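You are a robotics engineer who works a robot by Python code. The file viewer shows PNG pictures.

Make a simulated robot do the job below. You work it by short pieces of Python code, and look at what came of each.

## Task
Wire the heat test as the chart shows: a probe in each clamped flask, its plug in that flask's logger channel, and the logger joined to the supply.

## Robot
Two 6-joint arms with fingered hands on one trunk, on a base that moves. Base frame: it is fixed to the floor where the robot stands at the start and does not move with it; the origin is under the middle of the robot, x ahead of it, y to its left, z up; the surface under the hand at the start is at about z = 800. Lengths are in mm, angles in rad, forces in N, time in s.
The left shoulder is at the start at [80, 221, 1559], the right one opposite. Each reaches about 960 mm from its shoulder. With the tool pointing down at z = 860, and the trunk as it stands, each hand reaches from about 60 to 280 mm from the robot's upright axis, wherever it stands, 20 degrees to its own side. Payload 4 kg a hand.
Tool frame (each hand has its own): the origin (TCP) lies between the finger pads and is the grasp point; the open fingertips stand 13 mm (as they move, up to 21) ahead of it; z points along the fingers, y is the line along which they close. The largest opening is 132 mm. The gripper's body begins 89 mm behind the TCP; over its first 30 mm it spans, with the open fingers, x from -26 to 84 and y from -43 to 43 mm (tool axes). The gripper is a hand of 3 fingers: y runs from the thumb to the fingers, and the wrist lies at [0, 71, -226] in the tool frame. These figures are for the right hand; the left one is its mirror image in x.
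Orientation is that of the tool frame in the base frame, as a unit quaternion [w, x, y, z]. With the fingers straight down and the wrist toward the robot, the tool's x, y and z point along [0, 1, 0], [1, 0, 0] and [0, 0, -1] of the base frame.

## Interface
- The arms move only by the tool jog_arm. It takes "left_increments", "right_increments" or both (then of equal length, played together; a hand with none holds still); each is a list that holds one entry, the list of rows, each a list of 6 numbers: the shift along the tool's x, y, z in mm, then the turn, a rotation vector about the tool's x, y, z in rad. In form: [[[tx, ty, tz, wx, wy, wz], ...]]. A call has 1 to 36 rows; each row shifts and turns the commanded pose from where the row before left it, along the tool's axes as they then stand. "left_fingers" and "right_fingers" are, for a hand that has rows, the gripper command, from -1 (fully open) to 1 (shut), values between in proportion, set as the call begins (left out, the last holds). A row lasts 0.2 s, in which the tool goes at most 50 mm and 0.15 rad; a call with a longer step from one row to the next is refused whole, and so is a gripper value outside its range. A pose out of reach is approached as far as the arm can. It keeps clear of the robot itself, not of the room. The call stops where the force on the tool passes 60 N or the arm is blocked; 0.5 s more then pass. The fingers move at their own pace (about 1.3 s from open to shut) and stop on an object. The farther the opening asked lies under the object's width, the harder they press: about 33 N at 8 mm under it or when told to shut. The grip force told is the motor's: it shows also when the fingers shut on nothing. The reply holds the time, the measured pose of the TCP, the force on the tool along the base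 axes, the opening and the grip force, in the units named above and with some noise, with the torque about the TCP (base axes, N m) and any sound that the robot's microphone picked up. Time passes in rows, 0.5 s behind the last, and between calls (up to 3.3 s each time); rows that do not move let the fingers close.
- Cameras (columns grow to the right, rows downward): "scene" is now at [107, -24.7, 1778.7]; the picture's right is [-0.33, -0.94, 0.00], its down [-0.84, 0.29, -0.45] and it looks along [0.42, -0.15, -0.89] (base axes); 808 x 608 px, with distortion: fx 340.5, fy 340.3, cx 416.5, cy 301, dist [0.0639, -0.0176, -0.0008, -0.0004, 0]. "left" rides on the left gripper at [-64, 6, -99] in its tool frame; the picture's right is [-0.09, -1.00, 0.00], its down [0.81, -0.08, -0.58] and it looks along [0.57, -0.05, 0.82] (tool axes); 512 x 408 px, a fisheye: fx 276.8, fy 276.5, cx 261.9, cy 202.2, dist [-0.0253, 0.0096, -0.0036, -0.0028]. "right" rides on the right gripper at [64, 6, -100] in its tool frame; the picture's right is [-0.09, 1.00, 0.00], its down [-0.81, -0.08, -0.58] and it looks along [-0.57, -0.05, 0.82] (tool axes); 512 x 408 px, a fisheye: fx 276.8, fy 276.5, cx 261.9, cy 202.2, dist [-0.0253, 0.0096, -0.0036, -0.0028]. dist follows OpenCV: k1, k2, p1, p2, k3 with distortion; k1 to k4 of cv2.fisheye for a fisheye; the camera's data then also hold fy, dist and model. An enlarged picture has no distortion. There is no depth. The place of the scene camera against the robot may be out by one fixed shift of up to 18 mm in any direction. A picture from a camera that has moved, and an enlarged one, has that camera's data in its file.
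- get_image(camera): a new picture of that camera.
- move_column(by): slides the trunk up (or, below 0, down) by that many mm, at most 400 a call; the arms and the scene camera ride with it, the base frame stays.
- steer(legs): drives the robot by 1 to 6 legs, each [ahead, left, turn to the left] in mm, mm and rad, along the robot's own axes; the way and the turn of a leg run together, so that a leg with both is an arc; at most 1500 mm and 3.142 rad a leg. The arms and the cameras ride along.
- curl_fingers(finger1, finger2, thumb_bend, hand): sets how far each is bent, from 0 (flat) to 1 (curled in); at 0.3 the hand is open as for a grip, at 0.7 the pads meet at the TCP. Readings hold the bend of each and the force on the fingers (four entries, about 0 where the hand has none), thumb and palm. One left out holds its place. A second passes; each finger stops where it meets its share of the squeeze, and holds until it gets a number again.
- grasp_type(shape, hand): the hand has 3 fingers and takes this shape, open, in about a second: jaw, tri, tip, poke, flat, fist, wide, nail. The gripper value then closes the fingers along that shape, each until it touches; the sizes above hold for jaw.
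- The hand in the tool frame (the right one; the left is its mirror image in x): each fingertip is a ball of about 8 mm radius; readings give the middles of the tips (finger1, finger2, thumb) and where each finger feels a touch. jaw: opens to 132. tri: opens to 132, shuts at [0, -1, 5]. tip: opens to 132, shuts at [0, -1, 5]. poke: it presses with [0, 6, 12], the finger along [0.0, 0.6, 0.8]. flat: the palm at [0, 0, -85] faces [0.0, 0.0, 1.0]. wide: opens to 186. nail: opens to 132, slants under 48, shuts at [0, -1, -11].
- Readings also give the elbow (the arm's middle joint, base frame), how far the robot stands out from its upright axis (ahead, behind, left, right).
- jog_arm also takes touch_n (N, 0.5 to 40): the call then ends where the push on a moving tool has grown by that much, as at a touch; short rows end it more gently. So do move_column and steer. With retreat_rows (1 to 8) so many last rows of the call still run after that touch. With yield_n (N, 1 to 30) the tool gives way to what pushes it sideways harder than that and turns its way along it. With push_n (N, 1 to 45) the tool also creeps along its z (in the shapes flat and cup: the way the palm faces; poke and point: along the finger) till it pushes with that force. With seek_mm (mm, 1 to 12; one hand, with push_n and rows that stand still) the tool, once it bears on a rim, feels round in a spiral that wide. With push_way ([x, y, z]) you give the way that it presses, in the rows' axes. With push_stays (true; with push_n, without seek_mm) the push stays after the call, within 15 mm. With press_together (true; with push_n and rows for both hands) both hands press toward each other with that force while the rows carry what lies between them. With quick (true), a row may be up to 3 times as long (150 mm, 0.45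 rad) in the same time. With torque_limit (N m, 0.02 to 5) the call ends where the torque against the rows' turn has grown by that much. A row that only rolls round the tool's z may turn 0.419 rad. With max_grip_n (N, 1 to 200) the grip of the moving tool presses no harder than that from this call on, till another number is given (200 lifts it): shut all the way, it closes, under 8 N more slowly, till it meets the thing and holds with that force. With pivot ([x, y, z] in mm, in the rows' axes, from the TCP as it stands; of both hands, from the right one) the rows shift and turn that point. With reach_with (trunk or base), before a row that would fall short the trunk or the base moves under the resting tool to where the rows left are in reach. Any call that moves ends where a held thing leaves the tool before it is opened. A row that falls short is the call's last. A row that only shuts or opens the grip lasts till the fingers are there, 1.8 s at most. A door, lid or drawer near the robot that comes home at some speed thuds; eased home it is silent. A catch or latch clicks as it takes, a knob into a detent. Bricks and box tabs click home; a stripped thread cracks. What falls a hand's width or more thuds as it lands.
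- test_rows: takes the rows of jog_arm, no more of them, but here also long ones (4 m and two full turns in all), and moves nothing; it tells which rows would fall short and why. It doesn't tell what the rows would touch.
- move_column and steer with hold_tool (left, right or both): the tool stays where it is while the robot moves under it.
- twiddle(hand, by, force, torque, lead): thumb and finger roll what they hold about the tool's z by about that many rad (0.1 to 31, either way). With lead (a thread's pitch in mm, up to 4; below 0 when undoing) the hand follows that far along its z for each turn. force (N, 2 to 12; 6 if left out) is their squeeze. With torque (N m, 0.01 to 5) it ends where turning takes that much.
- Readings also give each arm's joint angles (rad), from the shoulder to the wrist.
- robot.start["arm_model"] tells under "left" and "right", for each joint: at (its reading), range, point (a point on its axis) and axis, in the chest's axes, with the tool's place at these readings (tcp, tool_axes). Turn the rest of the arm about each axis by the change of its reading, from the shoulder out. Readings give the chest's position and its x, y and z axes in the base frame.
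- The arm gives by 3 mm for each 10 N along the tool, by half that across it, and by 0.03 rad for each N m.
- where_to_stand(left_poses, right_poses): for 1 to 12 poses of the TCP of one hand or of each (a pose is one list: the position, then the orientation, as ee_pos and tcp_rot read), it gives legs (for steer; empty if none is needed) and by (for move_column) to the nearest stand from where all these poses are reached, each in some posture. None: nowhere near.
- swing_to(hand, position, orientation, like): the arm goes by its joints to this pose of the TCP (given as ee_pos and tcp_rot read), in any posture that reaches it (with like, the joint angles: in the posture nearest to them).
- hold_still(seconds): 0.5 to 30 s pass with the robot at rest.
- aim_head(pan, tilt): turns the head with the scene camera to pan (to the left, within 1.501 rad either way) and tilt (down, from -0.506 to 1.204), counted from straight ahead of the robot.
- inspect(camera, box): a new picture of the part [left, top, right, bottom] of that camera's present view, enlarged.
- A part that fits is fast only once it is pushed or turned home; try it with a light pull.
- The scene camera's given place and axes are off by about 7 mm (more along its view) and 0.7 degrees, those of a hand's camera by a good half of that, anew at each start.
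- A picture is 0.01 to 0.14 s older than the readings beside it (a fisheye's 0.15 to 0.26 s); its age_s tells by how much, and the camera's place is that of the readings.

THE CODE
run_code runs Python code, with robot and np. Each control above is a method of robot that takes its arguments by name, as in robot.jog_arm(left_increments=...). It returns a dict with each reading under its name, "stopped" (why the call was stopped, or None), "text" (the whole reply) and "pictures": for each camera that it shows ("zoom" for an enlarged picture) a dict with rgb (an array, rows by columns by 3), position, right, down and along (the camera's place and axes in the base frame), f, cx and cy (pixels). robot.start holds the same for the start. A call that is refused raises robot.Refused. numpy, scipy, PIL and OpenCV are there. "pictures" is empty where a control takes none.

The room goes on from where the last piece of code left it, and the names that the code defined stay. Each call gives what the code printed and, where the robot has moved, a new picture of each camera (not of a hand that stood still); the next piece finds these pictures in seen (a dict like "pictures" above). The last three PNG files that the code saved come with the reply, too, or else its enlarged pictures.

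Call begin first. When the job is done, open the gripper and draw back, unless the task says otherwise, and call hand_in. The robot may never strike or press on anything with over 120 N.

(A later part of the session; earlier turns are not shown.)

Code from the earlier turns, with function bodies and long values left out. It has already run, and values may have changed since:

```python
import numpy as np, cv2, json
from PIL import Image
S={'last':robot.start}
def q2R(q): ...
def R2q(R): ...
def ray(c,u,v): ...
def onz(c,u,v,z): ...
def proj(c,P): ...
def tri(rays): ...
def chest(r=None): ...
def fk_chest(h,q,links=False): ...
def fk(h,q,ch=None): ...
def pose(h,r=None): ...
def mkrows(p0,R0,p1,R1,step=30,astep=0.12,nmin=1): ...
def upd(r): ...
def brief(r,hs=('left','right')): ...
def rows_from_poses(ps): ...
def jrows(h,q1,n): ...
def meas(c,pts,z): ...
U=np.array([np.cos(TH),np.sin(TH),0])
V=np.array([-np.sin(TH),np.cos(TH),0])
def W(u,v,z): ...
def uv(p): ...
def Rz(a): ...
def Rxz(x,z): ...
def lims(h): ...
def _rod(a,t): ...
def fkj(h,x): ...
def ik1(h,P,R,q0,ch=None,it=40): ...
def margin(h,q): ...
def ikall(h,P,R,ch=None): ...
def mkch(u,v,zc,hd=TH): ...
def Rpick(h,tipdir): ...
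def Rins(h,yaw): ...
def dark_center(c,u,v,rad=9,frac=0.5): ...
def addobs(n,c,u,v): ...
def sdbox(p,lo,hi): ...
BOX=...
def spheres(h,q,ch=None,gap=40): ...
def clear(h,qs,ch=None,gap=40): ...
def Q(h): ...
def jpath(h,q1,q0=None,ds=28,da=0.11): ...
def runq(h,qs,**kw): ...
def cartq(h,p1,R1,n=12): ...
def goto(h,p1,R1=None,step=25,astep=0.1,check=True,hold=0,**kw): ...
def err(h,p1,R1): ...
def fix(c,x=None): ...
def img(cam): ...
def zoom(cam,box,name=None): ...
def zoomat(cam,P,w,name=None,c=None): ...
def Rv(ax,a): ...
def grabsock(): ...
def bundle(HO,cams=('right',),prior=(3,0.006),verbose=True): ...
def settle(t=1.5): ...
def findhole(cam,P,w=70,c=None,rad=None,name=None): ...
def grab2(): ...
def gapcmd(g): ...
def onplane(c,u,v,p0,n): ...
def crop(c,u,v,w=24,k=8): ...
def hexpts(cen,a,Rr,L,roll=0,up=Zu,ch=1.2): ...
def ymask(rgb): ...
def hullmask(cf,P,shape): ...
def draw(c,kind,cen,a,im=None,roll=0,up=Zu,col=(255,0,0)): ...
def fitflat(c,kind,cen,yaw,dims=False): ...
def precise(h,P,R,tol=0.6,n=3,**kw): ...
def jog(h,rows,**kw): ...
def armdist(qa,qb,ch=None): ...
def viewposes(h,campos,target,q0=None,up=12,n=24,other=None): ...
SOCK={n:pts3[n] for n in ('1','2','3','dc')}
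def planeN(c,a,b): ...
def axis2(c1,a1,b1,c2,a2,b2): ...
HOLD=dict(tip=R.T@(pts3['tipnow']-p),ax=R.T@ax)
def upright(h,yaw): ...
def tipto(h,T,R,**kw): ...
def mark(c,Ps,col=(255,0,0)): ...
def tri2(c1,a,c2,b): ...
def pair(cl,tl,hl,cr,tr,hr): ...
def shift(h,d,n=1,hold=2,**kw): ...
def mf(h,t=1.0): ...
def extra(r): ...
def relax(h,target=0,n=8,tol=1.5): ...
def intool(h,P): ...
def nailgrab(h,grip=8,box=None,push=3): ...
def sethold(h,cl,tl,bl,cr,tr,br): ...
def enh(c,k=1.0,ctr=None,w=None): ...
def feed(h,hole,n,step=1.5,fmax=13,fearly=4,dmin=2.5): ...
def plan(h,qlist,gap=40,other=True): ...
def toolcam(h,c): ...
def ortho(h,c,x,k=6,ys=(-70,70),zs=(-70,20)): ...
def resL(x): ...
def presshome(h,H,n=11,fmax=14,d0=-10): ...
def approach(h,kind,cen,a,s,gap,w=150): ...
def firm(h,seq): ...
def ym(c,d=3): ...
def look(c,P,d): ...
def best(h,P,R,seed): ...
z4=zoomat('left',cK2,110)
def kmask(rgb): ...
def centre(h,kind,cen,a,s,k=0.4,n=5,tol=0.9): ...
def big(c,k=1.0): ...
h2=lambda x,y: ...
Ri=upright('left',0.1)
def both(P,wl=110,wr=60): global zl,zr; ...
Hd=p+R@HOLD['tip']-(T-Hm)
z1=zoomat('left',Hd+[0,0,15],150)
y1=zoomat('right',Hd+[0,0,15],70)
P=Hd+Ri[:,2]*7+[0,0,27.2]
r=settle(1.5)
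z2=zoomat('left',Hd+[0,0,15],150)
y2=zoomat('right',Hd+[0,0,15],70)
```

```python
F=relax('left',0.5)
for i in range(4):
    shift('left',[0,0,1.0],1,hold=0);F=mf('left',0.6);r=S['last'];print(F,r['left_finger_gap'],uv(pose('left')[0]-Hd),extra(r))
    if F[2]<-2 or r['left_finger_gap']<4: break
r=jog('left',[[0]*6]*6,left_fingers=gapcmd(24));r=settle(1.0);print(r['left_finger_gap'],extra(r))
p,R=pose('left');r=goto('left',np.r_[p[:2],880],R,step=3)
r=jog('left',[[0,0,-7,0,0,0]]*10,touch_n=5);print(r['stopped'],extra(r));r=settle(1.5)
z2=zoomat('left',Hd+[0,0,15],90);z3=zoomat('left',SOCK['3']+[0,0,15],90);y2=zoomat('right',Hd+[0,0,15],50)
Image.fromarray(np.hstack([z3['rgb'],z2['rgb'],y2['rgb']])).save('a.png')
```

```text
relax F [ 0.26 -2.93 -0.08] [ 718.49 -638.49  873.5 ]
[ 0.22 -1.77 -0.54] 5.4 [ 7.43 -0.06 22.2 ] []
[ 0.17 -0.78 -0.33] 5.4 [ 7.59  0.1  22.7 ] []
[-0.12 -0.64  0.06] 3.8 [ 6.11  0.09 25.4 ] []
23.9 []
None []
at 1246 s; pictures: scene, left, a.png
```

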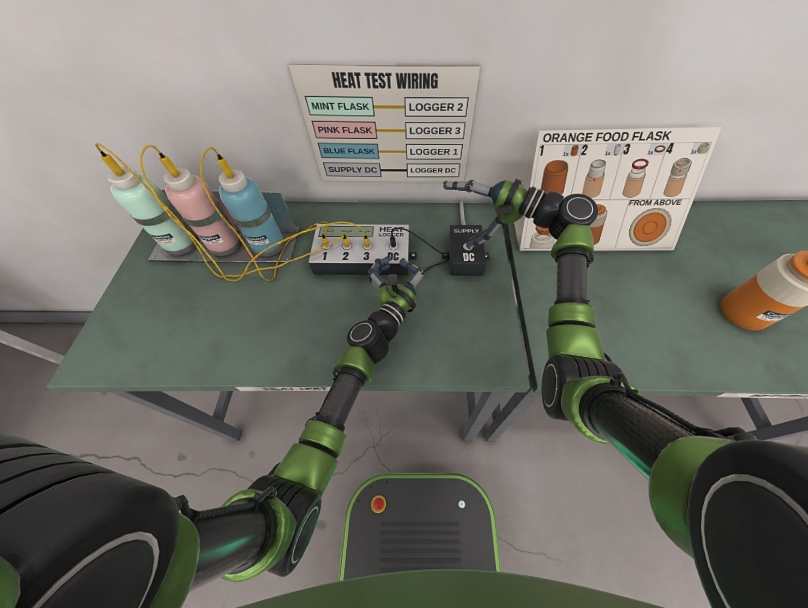

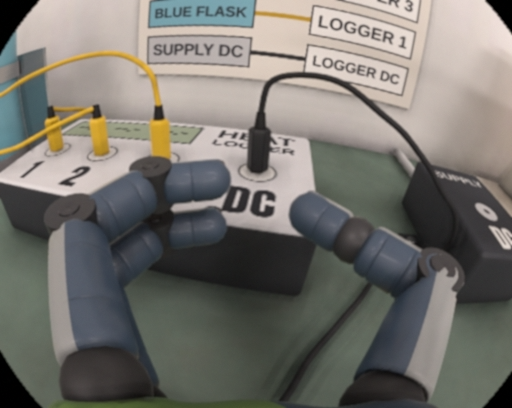

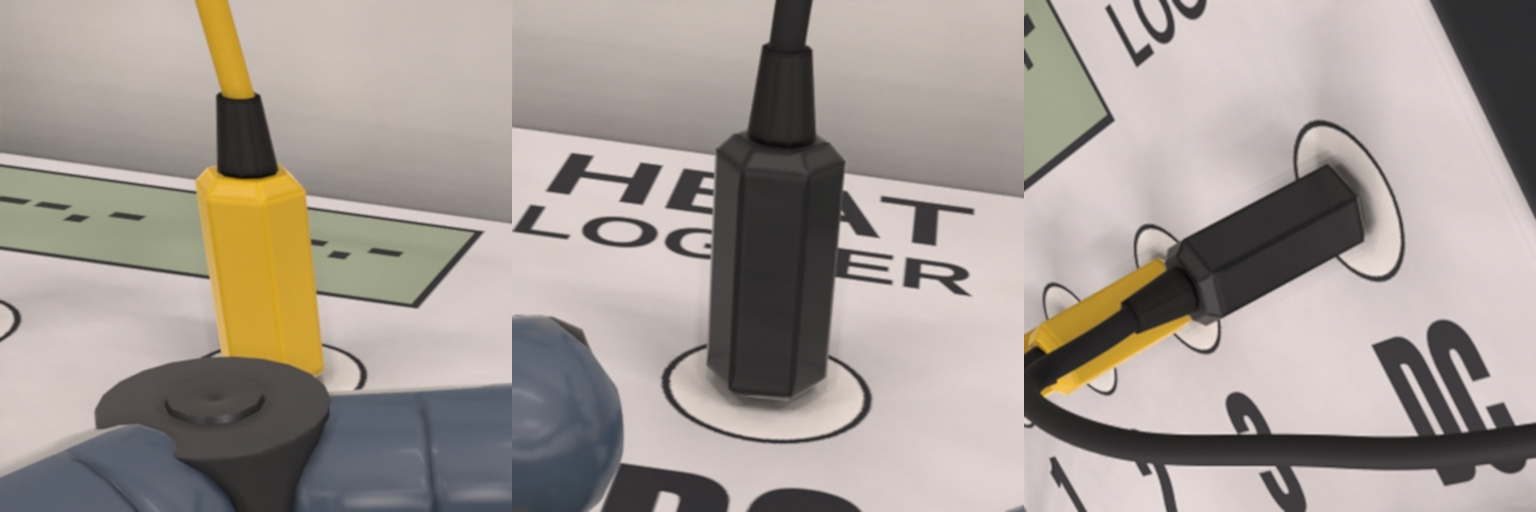

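```python
o=[]
for cam,w in (('left',70),('right',120)):
    z_,u_,v_,sc=findhole(cam,SOCK['sup'],w);o.append((z_,(u_,v_)));print(cam,u_,v_,sc)
Hsup,e=tri2(o[0][0],o[0][1],o[1][0],o[1][1]);print(uv(Hsup),e)
Image.fromarray(np.hstack([mark(o[0][0],[Hsup]),mark(o[1][0],[Hsup])])).save('a.png')
qa=best('left',W(590,-640,980),Rins('left',0.1),Q('left'))
qb=qa.copy();qb[0]=0.45;qb[1]=-0.4;qb[3]=2.15
print(uv(fk('left',qb)[0]))
qs=plan('left',[qa,qb],gap=24);print(clear('left',qs[5:],gap=24))
```

```text
left 342.00309544770397 271.19482861443214 30.283096
right 189.95331099992126 306.6164558592995 113.85628
[ 710.84 -845.01  858.45] [3.161687725976289, 3.161687725976508]
[-0.32 -0.2   0.    1.95  1.01 -0.33  0.59] 0.0 0.62
[ 475.3  -266.47  995.16]
24 rows; clear {'table': (27, 'wrist', 0), 'logger': (11, 'f1', 0), 'slack2': (24, 'k1', 0)} arms 85 margin 0.42
{'logger': (78, 'f1', 0), 'slack2': (37, 'th', 6)}
at 1246 s; pictures: a.png
```

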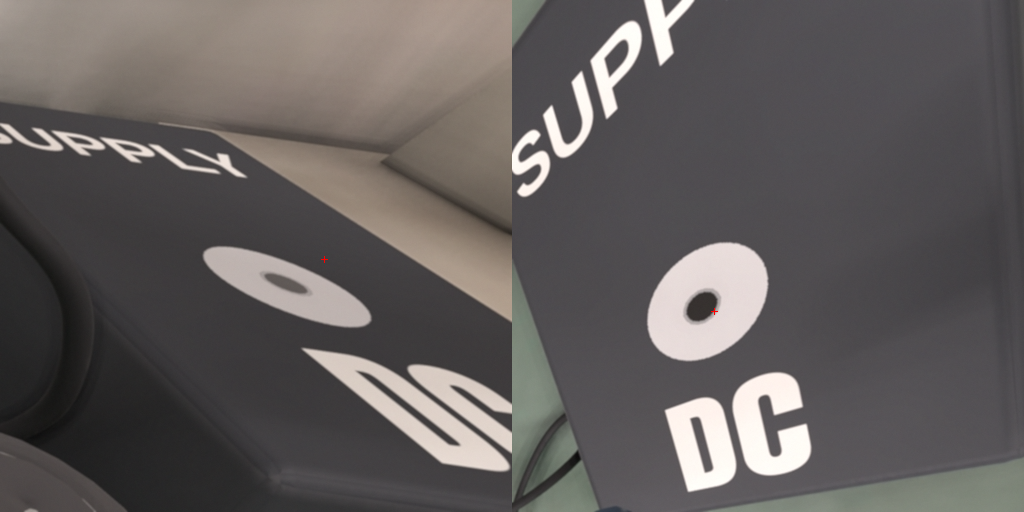

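```python
Hsup,e=tri2(o[0][0],(287,284),o[1][0],o[1][1]);print(uv(Hsup),e);SOCK['sup']=Hsup.copy()
r=runq('left',qs);print(extra(r));r=settle(1.0)
z=zoom('scene',[290,200,530,380],'a.png')
```

```text
[ 711.79 -841.27  852.53] [1.518274563481131, 1.5182745634811596]
[]
at 1253 s; pictures: scene, left, a.png
```

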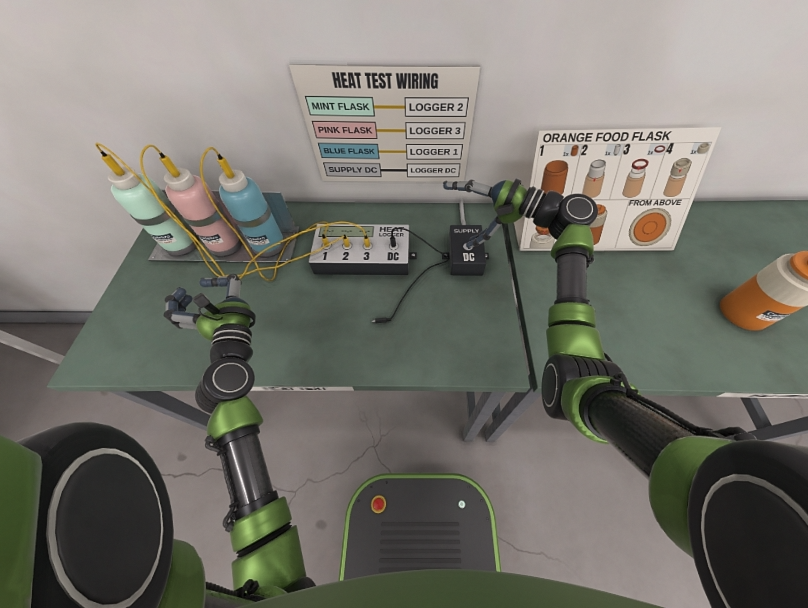

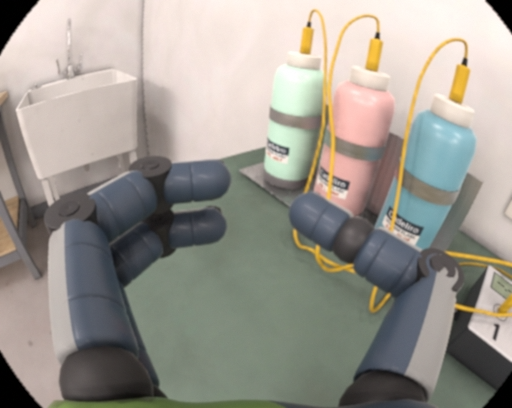

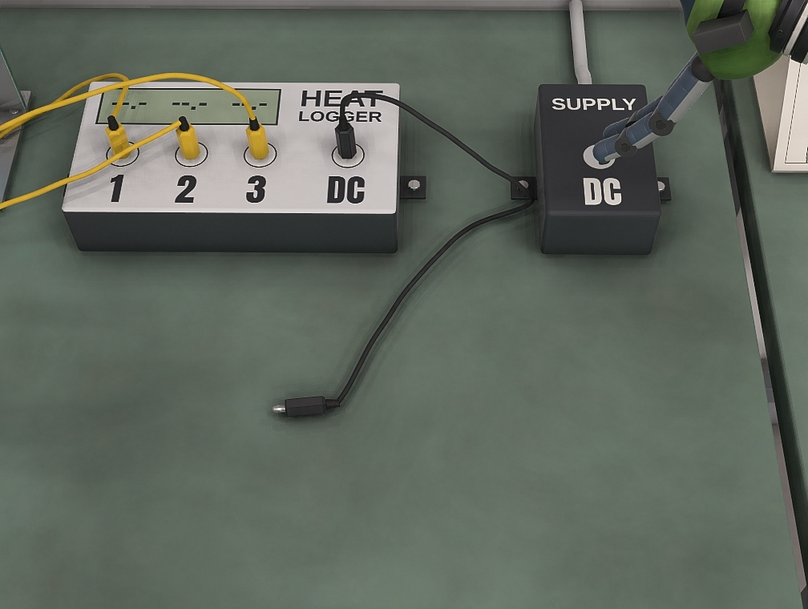

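```python
c_=fix(z);cK1=onz(c_,305,407,803.5);tp=onz(c_,273,409,803.5);aK1=(tp-cK1)/np.linalg.norm(tp-cK1);print(uv(cK1),np.degrees(np.arctan2(aK1@V,aK1@U)))
Rg=Rpick('right',aK1)
for q in ikall('right',cK1+[0,0,12],Rg): print('pick',np.round(q,2),round(margin('right',q),2))
for yaw in (-0.1,0,0.1,0.2):
    for q in ikall('right',Hsup+[0,0,45],Rins('right',yaw)): print('ins',yaw,np.round(q,2),round(margin('right',q),2))
BOX['blackarc']=([660,-790,797],[740,-630,945])
```

```text
[ 514.01 -616.25  803.5 ] 94.10044522873926
pick [-0.69  0.31  0.    1.54 -0.4  -1.27 -2.51] 0.49
pick [-0.69  0.31  0.    1.54  2.74  1.27  0.63] 0.12
ins -0.1 [-0.11  0.1   0.    1.38  1.72 -0.49 -0.17] 1.14
ins -0.1 [-0.11  0.1   0.    1.38 -1.42  0.49  2.97] 0.03
ins 0 [-0.05  0.11  0.    1.37  1.68 -0.65 -0.14] 1.18
ins 0 [-0.05  0.11  0.    1.37 -1.46  0.65  3.  ] -0.0
ins 0.1 [ 0.    0.14  0.    1.34  1.66 -0.8  -0.12] 1.2
ins 0.1 [ 0.    0.14  0.    1.34 -1.48  0.8   3.02] -0.02
ins 0.2 [ 0.05  0.17  0.    1.3   1.64 -0.95 -0.12] 1.06
ins 0.2 [ 0.05  0.17  0.    1.3  -1.5   0.95  3.02] -0.02
at 1253 s; pictures: none, as the robot has not moved
```

```python
qa=np.array([0.1,0.1,0,1.9,1.3,-1.2,1.5])
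qh=best('right',cK1+[0,0,130],Rg,[-0.69,0.31,0,1.54,-0.4,-1.27,-2.51])
qm=np.array([-0.2,0.15,0,1.95,0.4,-1.4,-0.6])
qs=plan('right',[qa,qm,qh],gap=130);print(clear('right',qs[4:],gap=130))
for q in qs[::4]:
    p,R=fk('right',q)[:2];print(uv(p).round(),'z',np.round(uv(R[:,2]),2),np.round(q,2))
```

```text
[-0.69  0.4   0.    1.75 -0.38 -1.56 -2.63] 0.0 0.37
58 rows; clear {'logger': (70, 'kt', 43), 'supply': (44, 'f1', 3), 'stand': (62, 'cam', 0), 'slack2': (20, 'kt', 57), 'blackarc': (26, 'th', 29)} arms 198 margin 0.37
{'logger': (70, 'kt', 39), 'supply': (45, 'f1', 0), 'slack2': (20, 'kt', 53), 'blackarc': (26, 'th', 25)}
[ 693. -806.  984.] z [ 0.26  0.79 -0.56] [ 0.15  0.46  0.    1.33  1.58 -1.23  2.  ]
[ 660. -809.  967.] z [ 0.47  0.62 -0.63] [ 0.13  0.28  0.    1.62  1.44 -1.21  1.75]
[ 620. -818.  978.] z [ 0.67  0.44 -0.6 ] [ 0.1  0.1  0.   1.9  1.3 -1.2  1.5]
[ 640. -818.  983.] z [ 0.81  0.31 -0.51] [ 0.05  0.11  0.    1.91  1.16 -1.23  1.17]
[ 654. -810.  997.] z [ 0.9   0.26 -0.36] [ 0.    0.12  0.    1.92  1.01 -1.26  0.83]
[ 659. -791. 1014.] z [ 0.94  0.29 -0.2 ] [-0.04  0.12  0.    1.92  0.87 -1.3   0.5 ]
[ 656. -763. 1027.] z [ 0.91  0.4  -0.07] [-0.09  0.13  0.    1.93  0.73 -1.33  0.16]
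[ 644. -730. 1031.] z [ 0.83  0.56 -0.01] [-0.14  0.14  0.    1.94  0.58 -1.36 -0.18]
[ 624. -699. 1024.] z [ 0.7   0.71 -0.05] [-0.19  0.15  0.    1.95  0.44 -1.39 -0.51]
[ 603. -659. 1008.] z [ 0.53  0.83 -0.17] [-0.26  0.18  0.    1.93  0.3  -1.42 -0.85]
[ 579. -624.  986.] z [ 0.33  0.88 -0.35] [-0.34  0.22  0.    1.89  0.18 -1.45 -1.18]
[ 555. -603.  961.] z [ 0.16  0.81 -0.56] [-0.42  0.26  0.    1.86  0.05 -1.47 -1.52]
[ 535. -597.  940.] z [ 0.03  0.64 -0.77] [-0.5   0.31  0.    1.83 -0.08 -1.5  -1.86]
[ 521. -602.  929.] z [-0.03  0.39 -0.92] [-0.59  0.35  0.    1.79 -0.22 -1.52 -2.2 ]
[ 515. -613.  930.] z [-0.02  0.08 -1.  ] [-0.67  0.39  0.    1.76 -0.35 -1.55 -2.54]
at 1253 s; pictures: none, as the robot has not moved
```

```python
qa=np.array([0.1,0.0,0,2.05,1.3,-1.2,1.5]);qm=np.array([-0.2,-0.02,0,2.12,0.4,-1.4,-0.6])
qh=best('right',cK1+[0,0,110],Rg,qh)
qs=plan('right',[qa,qm,qh],gap=40);c_=clear('right',qs[4:],gap=40);print(c_)
assert min(v[0] for v in c_.values())>35
r=jog('right',[[0]*6]*5,right_fingers=gapcmd(40))
r=runq('right',qs);print(extra(r),np.round(Q('right'),2))
r=goto('right',cK1+[0,0,65]-aK1*3,Rg,step=15,hold=3);r=settle(1.5)
z4=zoomat('right',cK1,110)
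cK1,aK1=fitflat(z4,'dc',cK1,np.arctan2(aK1@V,aK1@U))
Image.fromarray(np.hstack([np.dstack([kmask(z4['rgb'])*255]*3).astype(np.uint8),draw(z4,'dc',cK1,aK1)])).save('a.png')
```

```text
[-0.69  0.38  0.    1.72 -0.38 -1.51 -2.61] 0.0 0.39
57 rows; clear {'stand': (62, 'cam', 0), 'slack2': (61, 'kt', 56), 'blackarc': (14, 'f2', 1)} arms 202 margin 0.39
{'slack2': (61, 'kt', 52), 'blackarc': (31, 'f1', 0)}
Traceback (most recent call last):
  File "code160", line 4, in <module>
    assert min(v[0] for v in c_.values())>35
           ^^^^^^^^^^^^^^^^^^^^^^^^^^^^^^^^^
AssertionError
at 1253 s; pictures: none, as the robot has not moved
```

```python
r=runq('right',qs[:9]);r=runq('right',qs[8:],right_fingers=gapcmd(40));print(extra(r),np.round(Q('right'),2))
r=goto('right',cK1+[0,0,65]-aK1*3,Rg,step=15,hold=3);r=settle(1.5)
z4=zoomat('right',cK1,110)
cK1,aK1=fitflat(z4,'dc',cK1,np.arctan2(aK1@V,aK1@U))
Image.fromarray(np.hstack([np.dstack([kmask(z4['rgb'])*255]*3).astype(np.uint8),draw(z4,'dc',cK1,aK1)])).save('a.png')
```

```text
[] [-0.69  0.38  0.    1.73 -0.38 -1.51 -2.62]
dc cen [ 511.87 -614.72  803.54] yaw 96.3 R,L 7.55 30 misfit 0.085
at 1268 s; pictures: scene, right, a.png
```

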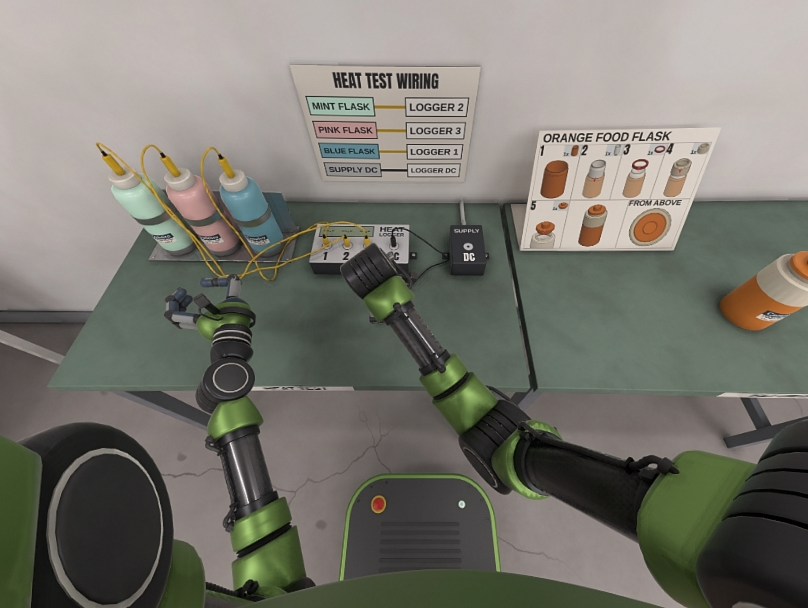

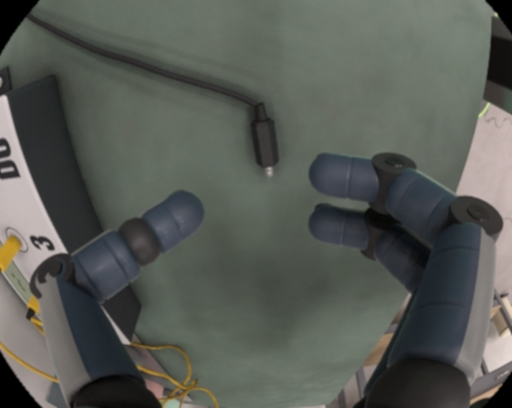

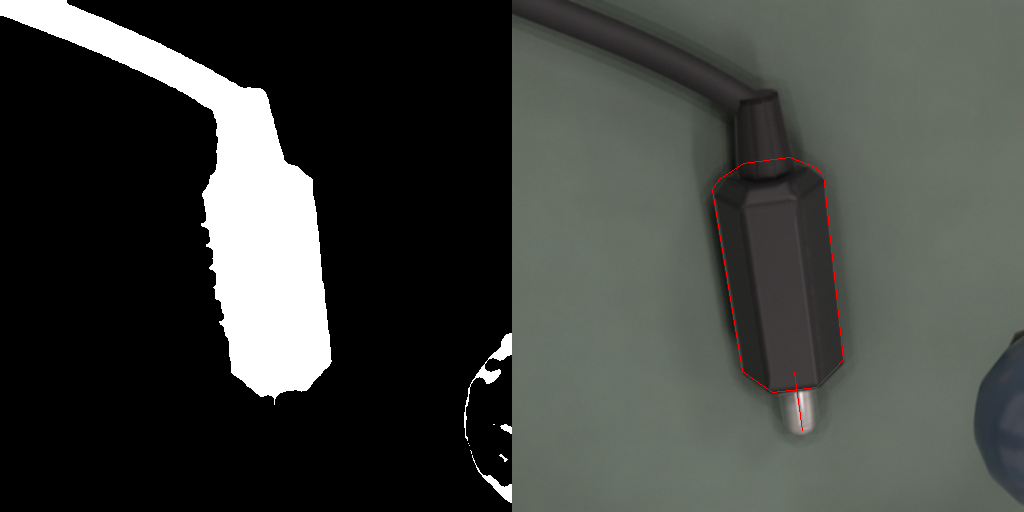

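```python
Rg=Rpick('right',aK1);P=cK1-3.2*aK1+0.3*Rg[:,1];P[2]=820
r=goto('right',P+[0,0,15],Rg,step=10,hold=3,right_fingers=gapcmd(23))
r=precise('right',P,Rg,step=8)
cK1,aK1=centre('right','dc',cK1,aK1,3.2,k=0.5)
print(np.degrees(np.arctan2(-pose('right')[1][:,0]@V,-pose('right')[1][:,0]@U)))
```

```text
dc cen [ 512.46 -615.27  803.54] yaw 99.2 R,L 7.55 30 misfit 0.131
in tool [-3.63 -0.5  15.48] corr [-0.43 -0.2   0.  ]
96.17119404335119
at 1274 s; pictures: scene, right, c.png
```

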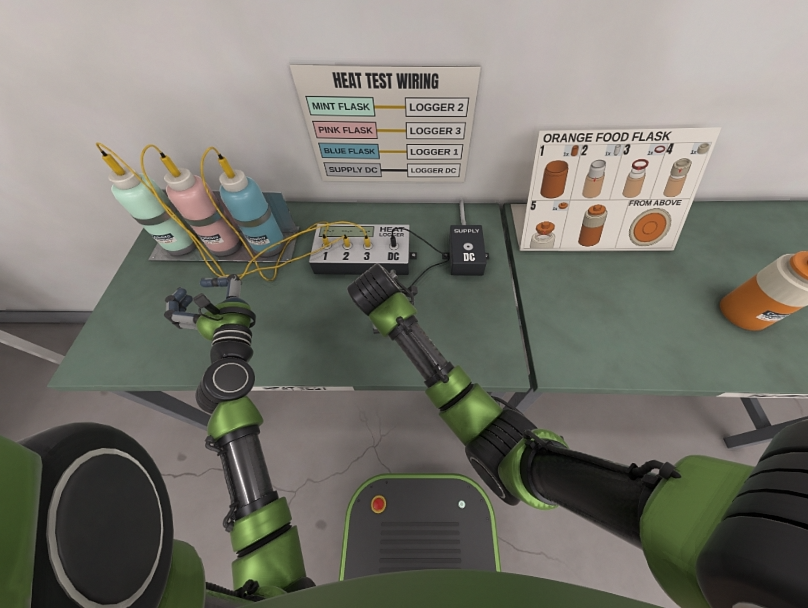

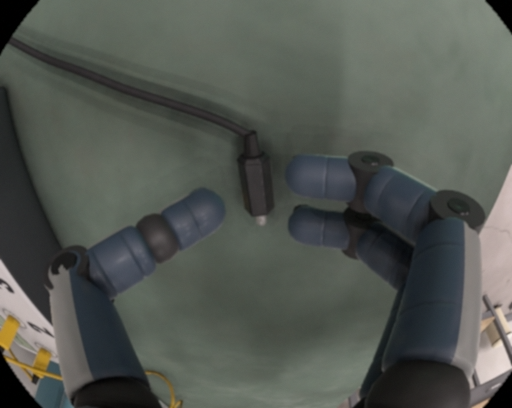

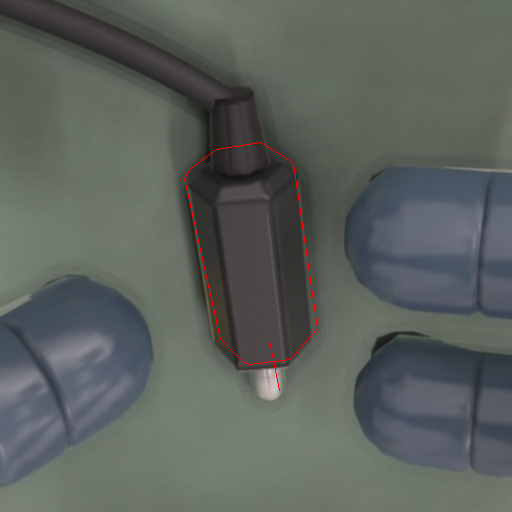

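```python
zp=zoomat('right',cK1,150)
def pintip(zp,h):
    g=cv2.GaussianBlur(zp['rgb'].astype(np.float32),(0,0),1);m=(g[...,0]>g[...,1]-2)&(g[...,0]>95)&(g[...,2]<g[...,0]+6)
    m[:330]=0;m[440:]=0;m[:,:215]=0;m[:,320:]=0
    ys,xs=np.nonzero(m);k=ys>=ys.max()-6;x,y=xs[k].mean(),ys.max()-2
    T=onz(fix(zp),x,y,803.5);print('pin',x,y,intool(h,T));return intool(h,T)
e=pintip(zp,'right')
if abs(e[0]+29)>0.6:
    r=jog('right',[[(e[0]+29)*0.7,0,0,0,0,0],[0]*6,[0]*6]);r=settle(1.5);zp=zoomat('right',cK1,150);e=pintip(zp,'right')
Image.fromarray(zp['rgb']).save('c.png')
assert abs(e[0]+29)<1.5 and abs(e[1])<2
nailgrab('right');firm('right',((12,2),(12,6)))
```

```text
pin 272.408 401 [-30.    -1.02  15.59]
pin 277.8070175438597 398 [-28.81   0.82  15.67]
down [ 512.89 -617.74  799.  ] [0.1, 0.0, 0.0, 0.0, 1.4, 0.0]
shut [ 512.79 -618.02  798.  ] 11.2 5.4 [[11.9, 13.4, -11.3], [-11.8, 12.9, -10.9], [-0.1, -14.2, -12.3]] [2.0, 1.9, 0.0, 0.0, 4.9, 0.0]
None
lift [ 512.86 -617.83  809.7 ] 7.4 7.4 [[11.9, 11.1, -10.3], [-12.1, 12.5, -12.0], [-0.3, -10.8, -12.8]] [3.2, 2.8, 0.0, 0.0, 5.3, 0.0] [[9.8, 6.4, -4.3], [-10.8, 5.3, -4.8], [0.6, -5.8, -8.9]]
6.3 11.8 [[11.7, 11.4, -10.9], [-11.9, 11.1, -10.0], [-0.3, -10.8, -12.8]] [5.9, 5.7, 0.0, 0.1, 10.9, 0.0] [[9.5, 5.8, -3.6], [-10.7, 5.8, -4.0], [-0.5, -6.3, -9.4]]
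5.6 12.4 [[12.5, 11.3, -10.5], [-11.6, 10.6, -10.9], [0.2, -12.3, -11.8]] [5.2, 6.0, 0.1, 0.0, 10.9, 0.0] [[10.2, 5.6, -4.5], [-9.6, 6.3, -3.4], [0.3, -6.1, -8.5]]
at 1298 s; pictures: scene, right, c.png, a.png, b.png
```

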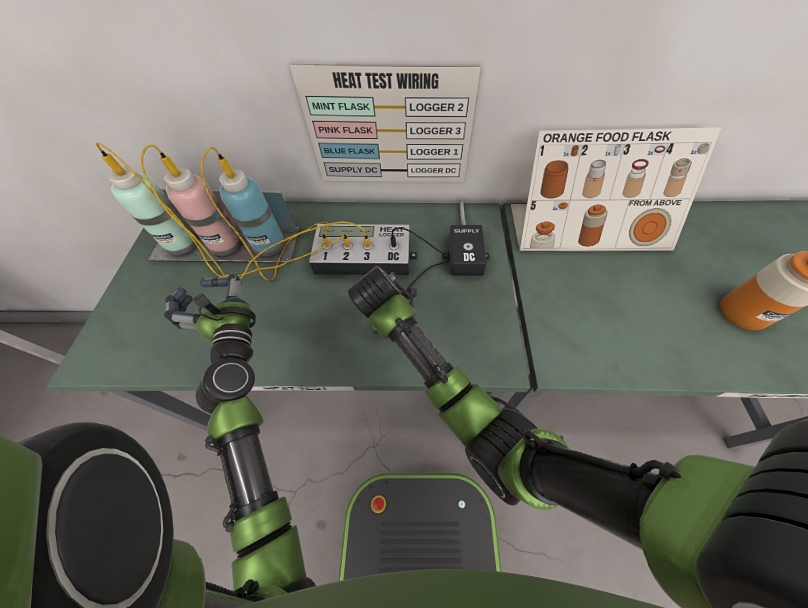

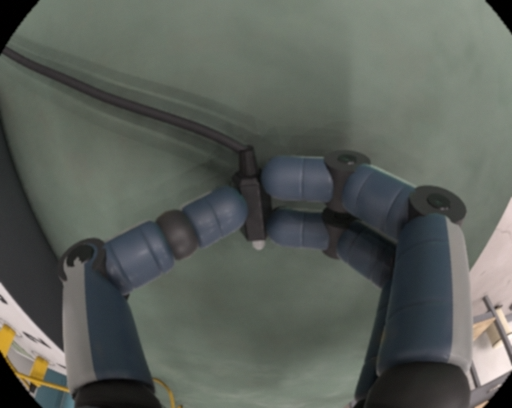

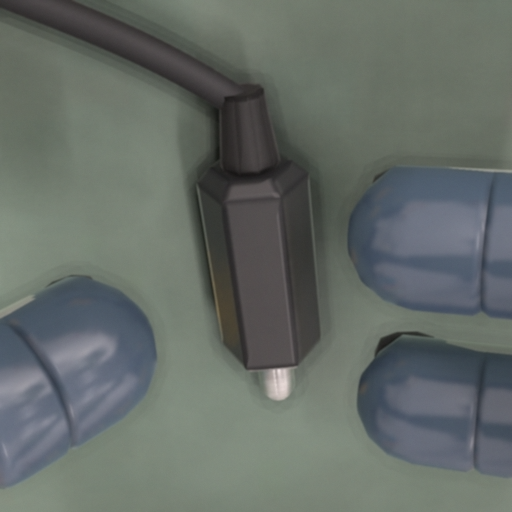

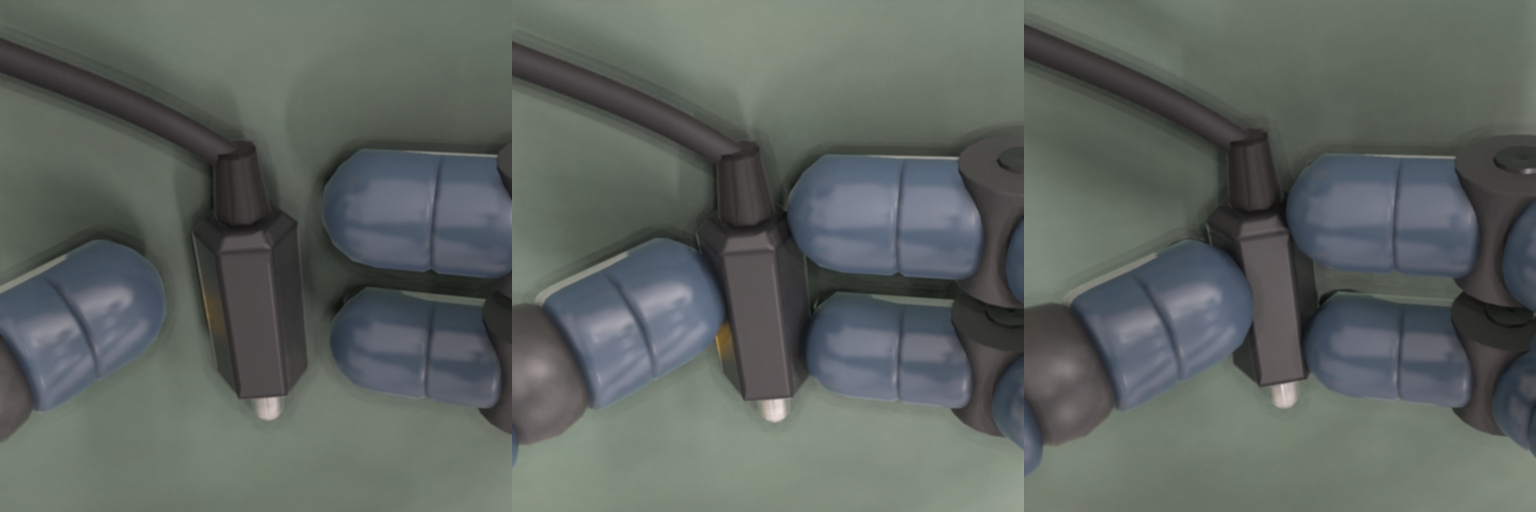

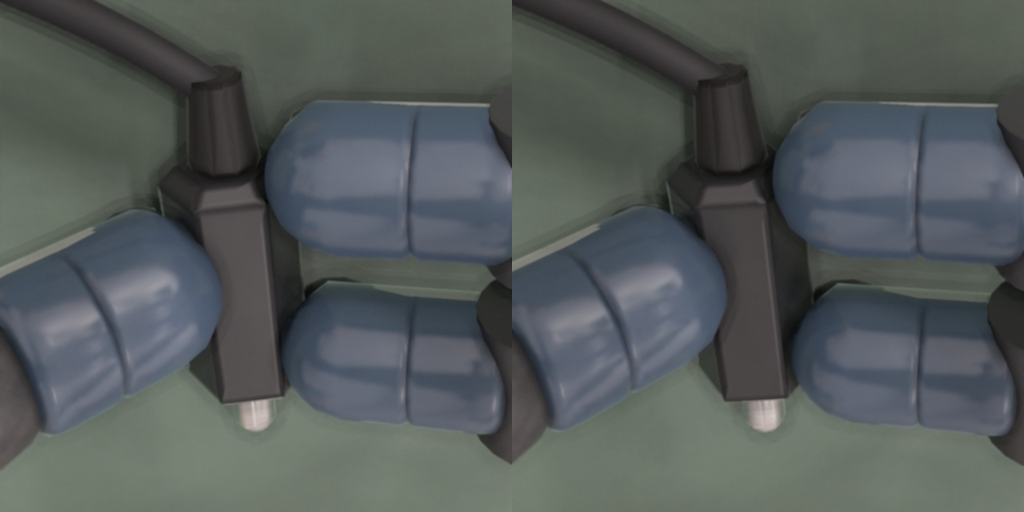

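```python
p,R=pose('right');r=goto('right',p+[0,0,40],R,step=8,hold=1);print(extra(r),r['right_finger_gap'])
qA=best('right',W(540,-780,910),Rpick('right',Rz(np.radians(100))@U),Q('right'))
qB=best('right',W(620,-850,960),Rins('right',0.05),[0,0.1,0,1.4,1.68,-0.65,-0.14])
qs=plan('right',[qA,qB],gap=20)
for q in qs[::2]:
    p,R=fk('right',q)[:2];print(uv(p).round(),'z',np.round(uv(R[:,2]),2),'cable',np.round(uv(R[:,0]),2),np.round(q,2),round(np.linalg.norm(p-Hd-[0,0,45])))
```

```text
[] 6.3
[-0.33  0.23  0.    1.94 -0.1  -1.48 -3.01] 0.01 -0.0
[-0.   -0.14  0.    1.83  1.44 -0.75  0.19] 0.0 0.73
48 rows; clear {'table': (40, 'f2', 0), 'slack2': (75, 'kt', 0), 'blackarc': (46, 'th', 45)} arms 183 margin -0.0
[ 510. -617.  850.] z [ 0.01  0.   -1.  ] cable [ 0.11 -0.99 -0.  ] [-0.69  0.3   0.    1.64 -0.38 -1.34 -2.58] 210
[ 524. -663.  866.] z [-0.01  0.   -1.  ] cable [ 0.12 -0.99 -0.  ] [-0.59  0.28  0.    1.72 -0.3  -1.38 -2.7 ] 193
[ 534. -709.  883.] z [-0.01  0.   -1.  ] cable [ 0.13 -0.99 -0.01] [-0.49  0.26  0.    1.81 -0.22 -1.42 -2.82] 193
[ 539. -756.  901.] z [-0.01  0.   -1.  ] cable [ 0.16 -0.99 -0.  ] [-0.39  0.24  0.    1.89 -0.14 -1.46 -2.94] 210
[ 537. -767.  905.] z [-0.01  0.09 -1.  ] cable [ 0.12 -0.99 -0.1 ] [-0.32  0.22  0.    1.93 -0.06 -1.45 -2.91] 217
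[ 532. -741.  901.] z [-0.04  0.28 -0.96] cable [ 0.   -0.96 -0.28] [-0.31  0.2   0.    1.93  0.03 -1.41 -2.73] 208
[ 528. -717.  902.] z [-0.05  0.45 -0.89] cable [-0.12 -0.89 -0.45] [-0.29  0.18  0.    1.92  0.11 -1.37 -2.56] 200
[ 526. -696.  908.] z [-0.04  0.61 -0.79] cable [-0.24 -0.77 -0.58] [-0.27  0.16  0.    1.92  0.2  -1.33 -2.38] 196
[ 525. -678.  918.] z [-0.02  0.74 -0.67] cable [-0.36 -0.63 -0.69] [-0.25  0.14  0.    1.91  0.28 -1.3  -2.21] 192
[ 527. -665.  932.] z [ 0.01  0.85 -0.53] cable [-0.48 -0.46 -0.75] [-0.23  0.12  0.    1.9   0.36 -1.26 -2.05] 190
[ 531. -656.  948.] z [ 0.06  0.92 -0.38] cable [-0.59 -0.27 -0.76] [-0.22  0.1   0.    1.9   0.44 -1.22 -1.88] 189
[ 536. -653.  964.] z [ 0.12  0.97 -0.23] cable [-0.68 -0.08 -0.73] [-0.2   0.08  0.    1.89  0.52 -1.18 -1.72] 188
[ 544. -654.  981.] z [ 0.2   0.98 -0.08] cable [-0.75  0.1  -0.65] [-0.18  0.06  0.    1.89  0.59 -1.15 -1.56] 188
[ 553. -660.  996.] z [0.29 0.96 0.05] cable [-0.8   0.27 -0.53] [-0.17  0.05  0.    1.88  0.67 -1.11 -1.4 ] 188
[ 563. -670. 1009.] z [0.38 0.91 0.17] cable [-0.82  0.42 -0.38] [-0.15  0.03  0.    1.88  0.75 -1.08 -1.24] 188
[ 573. -685. 1019.] z [0.48 0.84 0.26] cable [-0.82  0.54 -0.2 ] [-0.13  0.01  0.    1.87  0.82 -1.04 -1.09] 189
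[ 584. -702. 1026.] z [0.58 0.75 0.33] cable [-0.79  0.62 -0.01] [-0.12 -0.01  0.    1.87  0.89 -1.01 -0.93] 191
[ 594. -722. 1029.] z [0.67 0.64 0.37] cable [-0.73  0.66  0.19] [-0.1  -0.03  0.    1.86  0.97 -0.97 -0.78] 194
[ 603. -743. 1028.] z [0.76 0.53 0.38] cable [-0.65  0.65  0.39] [-0.09 -0.04  0.    1.86  1.04 -0.94 -0.63] 198
[ 611. -765. 1023.] z [0.83 0.42 0.36] cable [-0.55  0.61  0.57] [-0.07 -0.06  0.    1.85  1.11 -0.9  -0.48] 204
[ 617. -787. 1014.] z [0.9  0.31 0.31] cable [-0.44  0.53  0.73] [-0.06 -0.08  0.    1.85  1.19 -0.87 -0.33] 210
[ 621. -807. 1001.] z [0.95 0.21 0.24] cable [-0.31  0.41  0.86] [-0.04 -0.09  0.    1.84  1.26 -0.83 -0.18] 217
[ 622. -826.  986.] z [0.98 0.13 0.15] cable [-0.18  0.26  0.95] [-0.03 -0.11  0.    1.84  1.33 -0.8  -0.03] 226
[ 621. -843.  969.] z [1.   0.07 0.05] cable [-0.06  0.09  0.99] [-0.01 -0.13  0.    1.84  1.4  -0.77  0.11] 234
at 1299 s; pictures: scene, right
```

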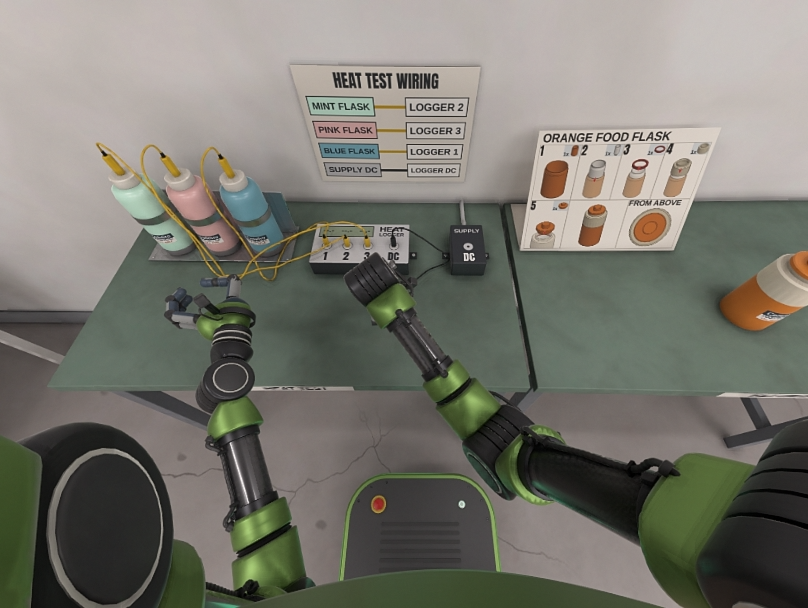

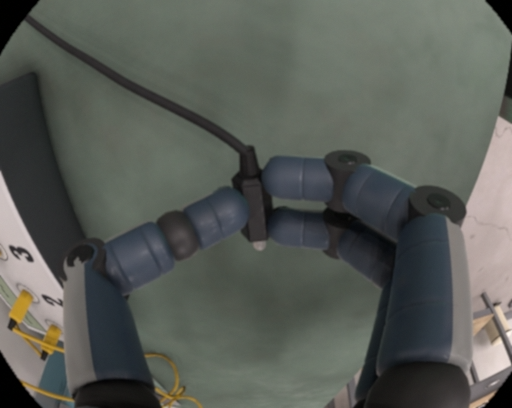

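```python
qA=best('right',W(530,-760,910),Rpick('right',Rz(np.radians(85))@U),Q('right'))
qs=plan('right',[qA,qB],gap=20)
qs=[Q('right')]
for q in (qA,qB): qs+=jpath('right',q,qs[-1],ds=20,da=0.08)[1:]
n=len(qs)//2
r=runq('right',qs[:n+1]);print(extra(r),r['right_finger_gap']);i1=zoom('scene',[290,180,560,380])['rgb']
r=runq('right',qs[n:]);print(extra(r),r['right_finger_gap'],np.round(Q('right'),2));r=settle(1.0)
z=zoom('scene',[320,180,590,380],'a.png');Image.fromarray(i1).save('b.png')
```

```text
[-0.43  0.24  0.    1.92 -0.32 -1.53 -2.72] 0.0 0.28
46 rows; clear {'table': (40, 'f2', 0), 'slack2': (75, 'kt', 0), 'blackarc': (43, 'th', 42)} arms 183 margin 0.28
[] 6.5
[] 6.2 [-0.   -0.13  0.    1.83  1.43 -0.75  0.19]
at 1314 s; pictures: scene, right, a.png, b.png
```

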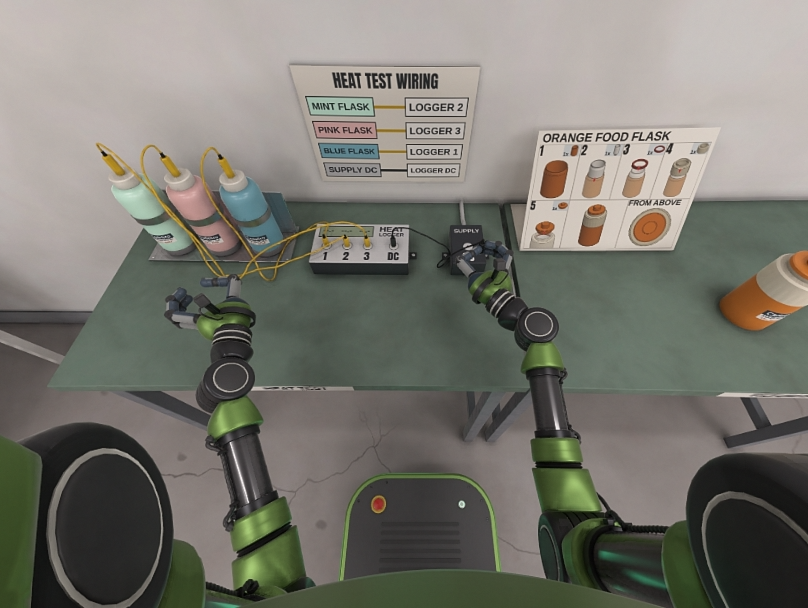

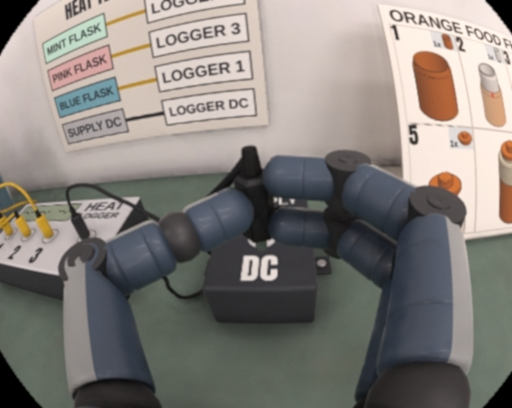

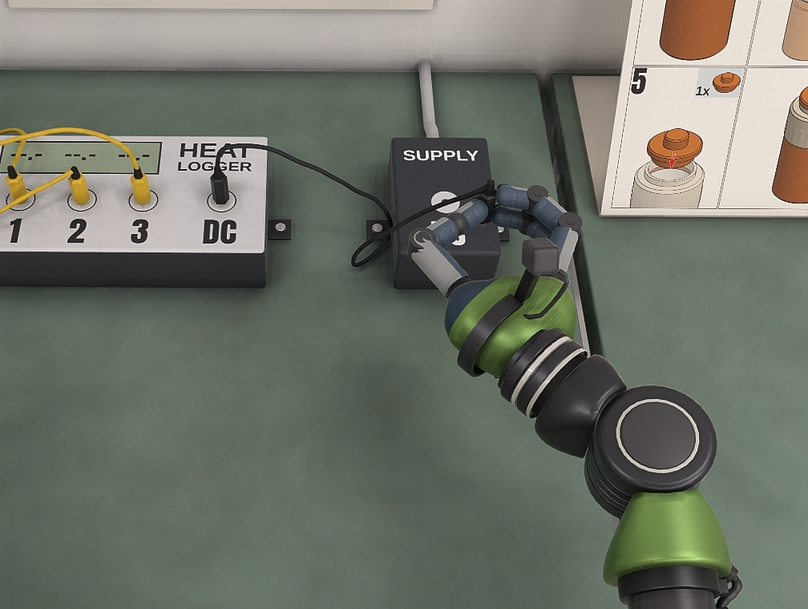

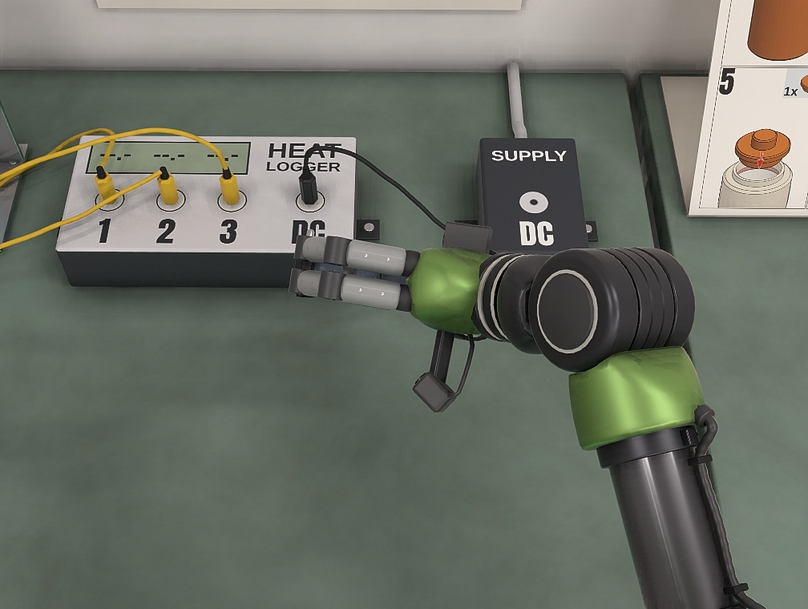

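```python
HOLD.update(tip=np.array([-30.,0,-5.5]),ax=np.array([-1.,0,0]))
Ri=Rins('right',0.05);Hs2=Hsup.copy();Hs2[2]=854.4
r=goto('right',Hs2+[0,0,55]-Ri@HOLD['tip'],Ri,step=8);r=tipto('right',Hs2+[0,0,22],Ri,step=6);r=settle(1.5)
print(uv(pose('right')[0]),r['right_finger_gap'],r['right_mean force'])
BOX['blackarc']=([690,-790,797],[740,-630,945]);BOX['slack2']=([660,-590,797],[790,-350,955])
for cp in (W(715,-580,1045),W(690,-590,1040)):
    for o in viewposes('left',cp,Hs2+[0,0,20],q0=[0.1,0.45,0,1.35,1.55,-1.1,2.0],up=16): print(uv(cp),o[0],np.round(o[1],2),o[2:],round(armdist(o[1],Q('right'))))
z=zoom('scene',[370,190,550,330],'a.png')
```

```text
[ 719.09 -842.14  906.6 ] 6.2 [-0.08, -0.14, 0.09]
[ 715. -580. 1045.] -180 [-0.1   0.66  0.    1.38  0.51 -1.21 -2.87] (0.13, 58, array([ 714., -691., 1006.])) 118
[ 715. -580. 1045.] -150 [-0.05  0.51  0.    1.51  0.89 -1.06  2.83] (0.17, 36, array([ 700., -689., 1003.])) 117
[ 715. -580. 1045.] -135 [-0.02  0.47  0.    1.51  1.14 -1.05  2.47] (0.53, 24, array([ 694., -687.,  999.])) 119
[ 715. -580. 1045.] -120 [ 0.01  0.45  0.    1.46  1.37 -1.12  2.11] (0.89, 4, array([ 689., -684.,  994.])) 122
[ 715. -580. 1045.] -105 [ 0.04  0.45  0.    1.37  1.56 -1.25  1.77] (0.75, -10, array([ 687., -680.,  989.])) 126
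[ 715. -580. 1045.] -90 [ 0.06  0.5   0.    1.24  1.68 -1.43  1.46] (0.57, -14, array([ 686., -676.,  983.])) 128
[ 715. -580. 1045.] -75 [ 0.08  0.57  0.    1.06  1.73 -1.63  1.17] (0.37, -16, array([ 687., -672.,  976.])) 124
[ 715. -580. 1045.] -60 [ 0.09  0.68  0.    0.83  1.7  -1.84  0.85] (0.17, -16, array([ 689., -668.,  971.])) 121
[ 715. -580. 1045.] 120 [-0.09  1.14  0.    0.49  0.26 -1.45 -2.16] (0.45, 19, array([ 738., -684.,  994.])) 131
[ 715. -580. 1045.] 135 [-0.1   0.96  0.    0.86  0.27 -1.46 -2.3 ] (0.54, 40, array([ 734., -687.,  999.])) 128
[ 715. -580. 1045.] 150 [-0.11  0.85  0.    1.08  0.32 -1.4  -2.46] (0.54, 52, array([ 728., -689., 1003.])) 124
[ 715. -580. 1045.] 165 [-0.11  0.75  0.    1.26  0.4  -1.31 -2.65] (0.35, 62, array([ 721., -691., 1005.])) 120
[ 690. -590. 1040.] -180 [-0.13  0.58  0.    1.5   0.4  -1.2  -2.74] (0.26, 58, array([ 700., -701., 1001.])) 108
[ 690. -590. 1040.] -135 [-0.07  0.38  0.    1.63  1.02 -0.95  2.58] (0.42, 42, array([ 680., -698.,  994.])) 108
[ 690. -590. 1040.] -120 [-0.04  0.35  0.    1.59  1.28 -1.    2.18] (0.82, 30, array([ 675., -695.,  989.])) 111
[ 690. -590. 1040.] -105 [-0.    0.35  0.    1.51  1.5  -1.12  1.82] (0.88, 9, array([ 672., -692.,  983.])) 114
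[ 690. -590. 1040.] -90 [ 0.03  0.38  0.    1.4   1.65 -1.3   1.5 ] (0.71, -4, array([ 670., -688.,  977.])) 117
[ 690. -590. 1040.] -75 [ 0.06  0.44  0.    1.26  1.72 -1.5   1.21] (0.51, -23, array([ 671., -684.,  971.])) 111
[ 690. -590. 1040.] -60 [ 0.07  0.53  0.    1.08  1.72 -1.71  0.93] (0.3, -24, array([ 673., -680.,  966.])) 110
[ 690. -590. 1040.] 105 [-0.09  1.13  0.    0.45  0.25 -1.56 -1.89] (0.42, -1, array([ 726., -687.,  983.])) 124
[ 690. -590. 1040.] 120 [-0.11  0.97  0.    0.81  0.23 -1.58 -2.02] (0.43, 14, array([ 723., -691.,  989.])) 120
[ 690. -590. 1040.] 135 [-0.12  0.86  0.    1.04  0.23 -1.52 -2.17] (0.49, 25, array([ 719., -694.,  994.])) 117
[ 690. -590. 1040.] 150 [-0.13  0.76  0.    1.23  0.25 -1.43 -2.34] (0.58, 36, array([ 714., -697.,  997.])) 112
[ 690. -590. 1040.] 165 [-0.14  0.67  0.    1.38  0.31 -1.32 -2.52] (0.48, 47, array([ 707., -700., 1000.])) 109
at 1321 s; pictures: scene, right, a.png
```

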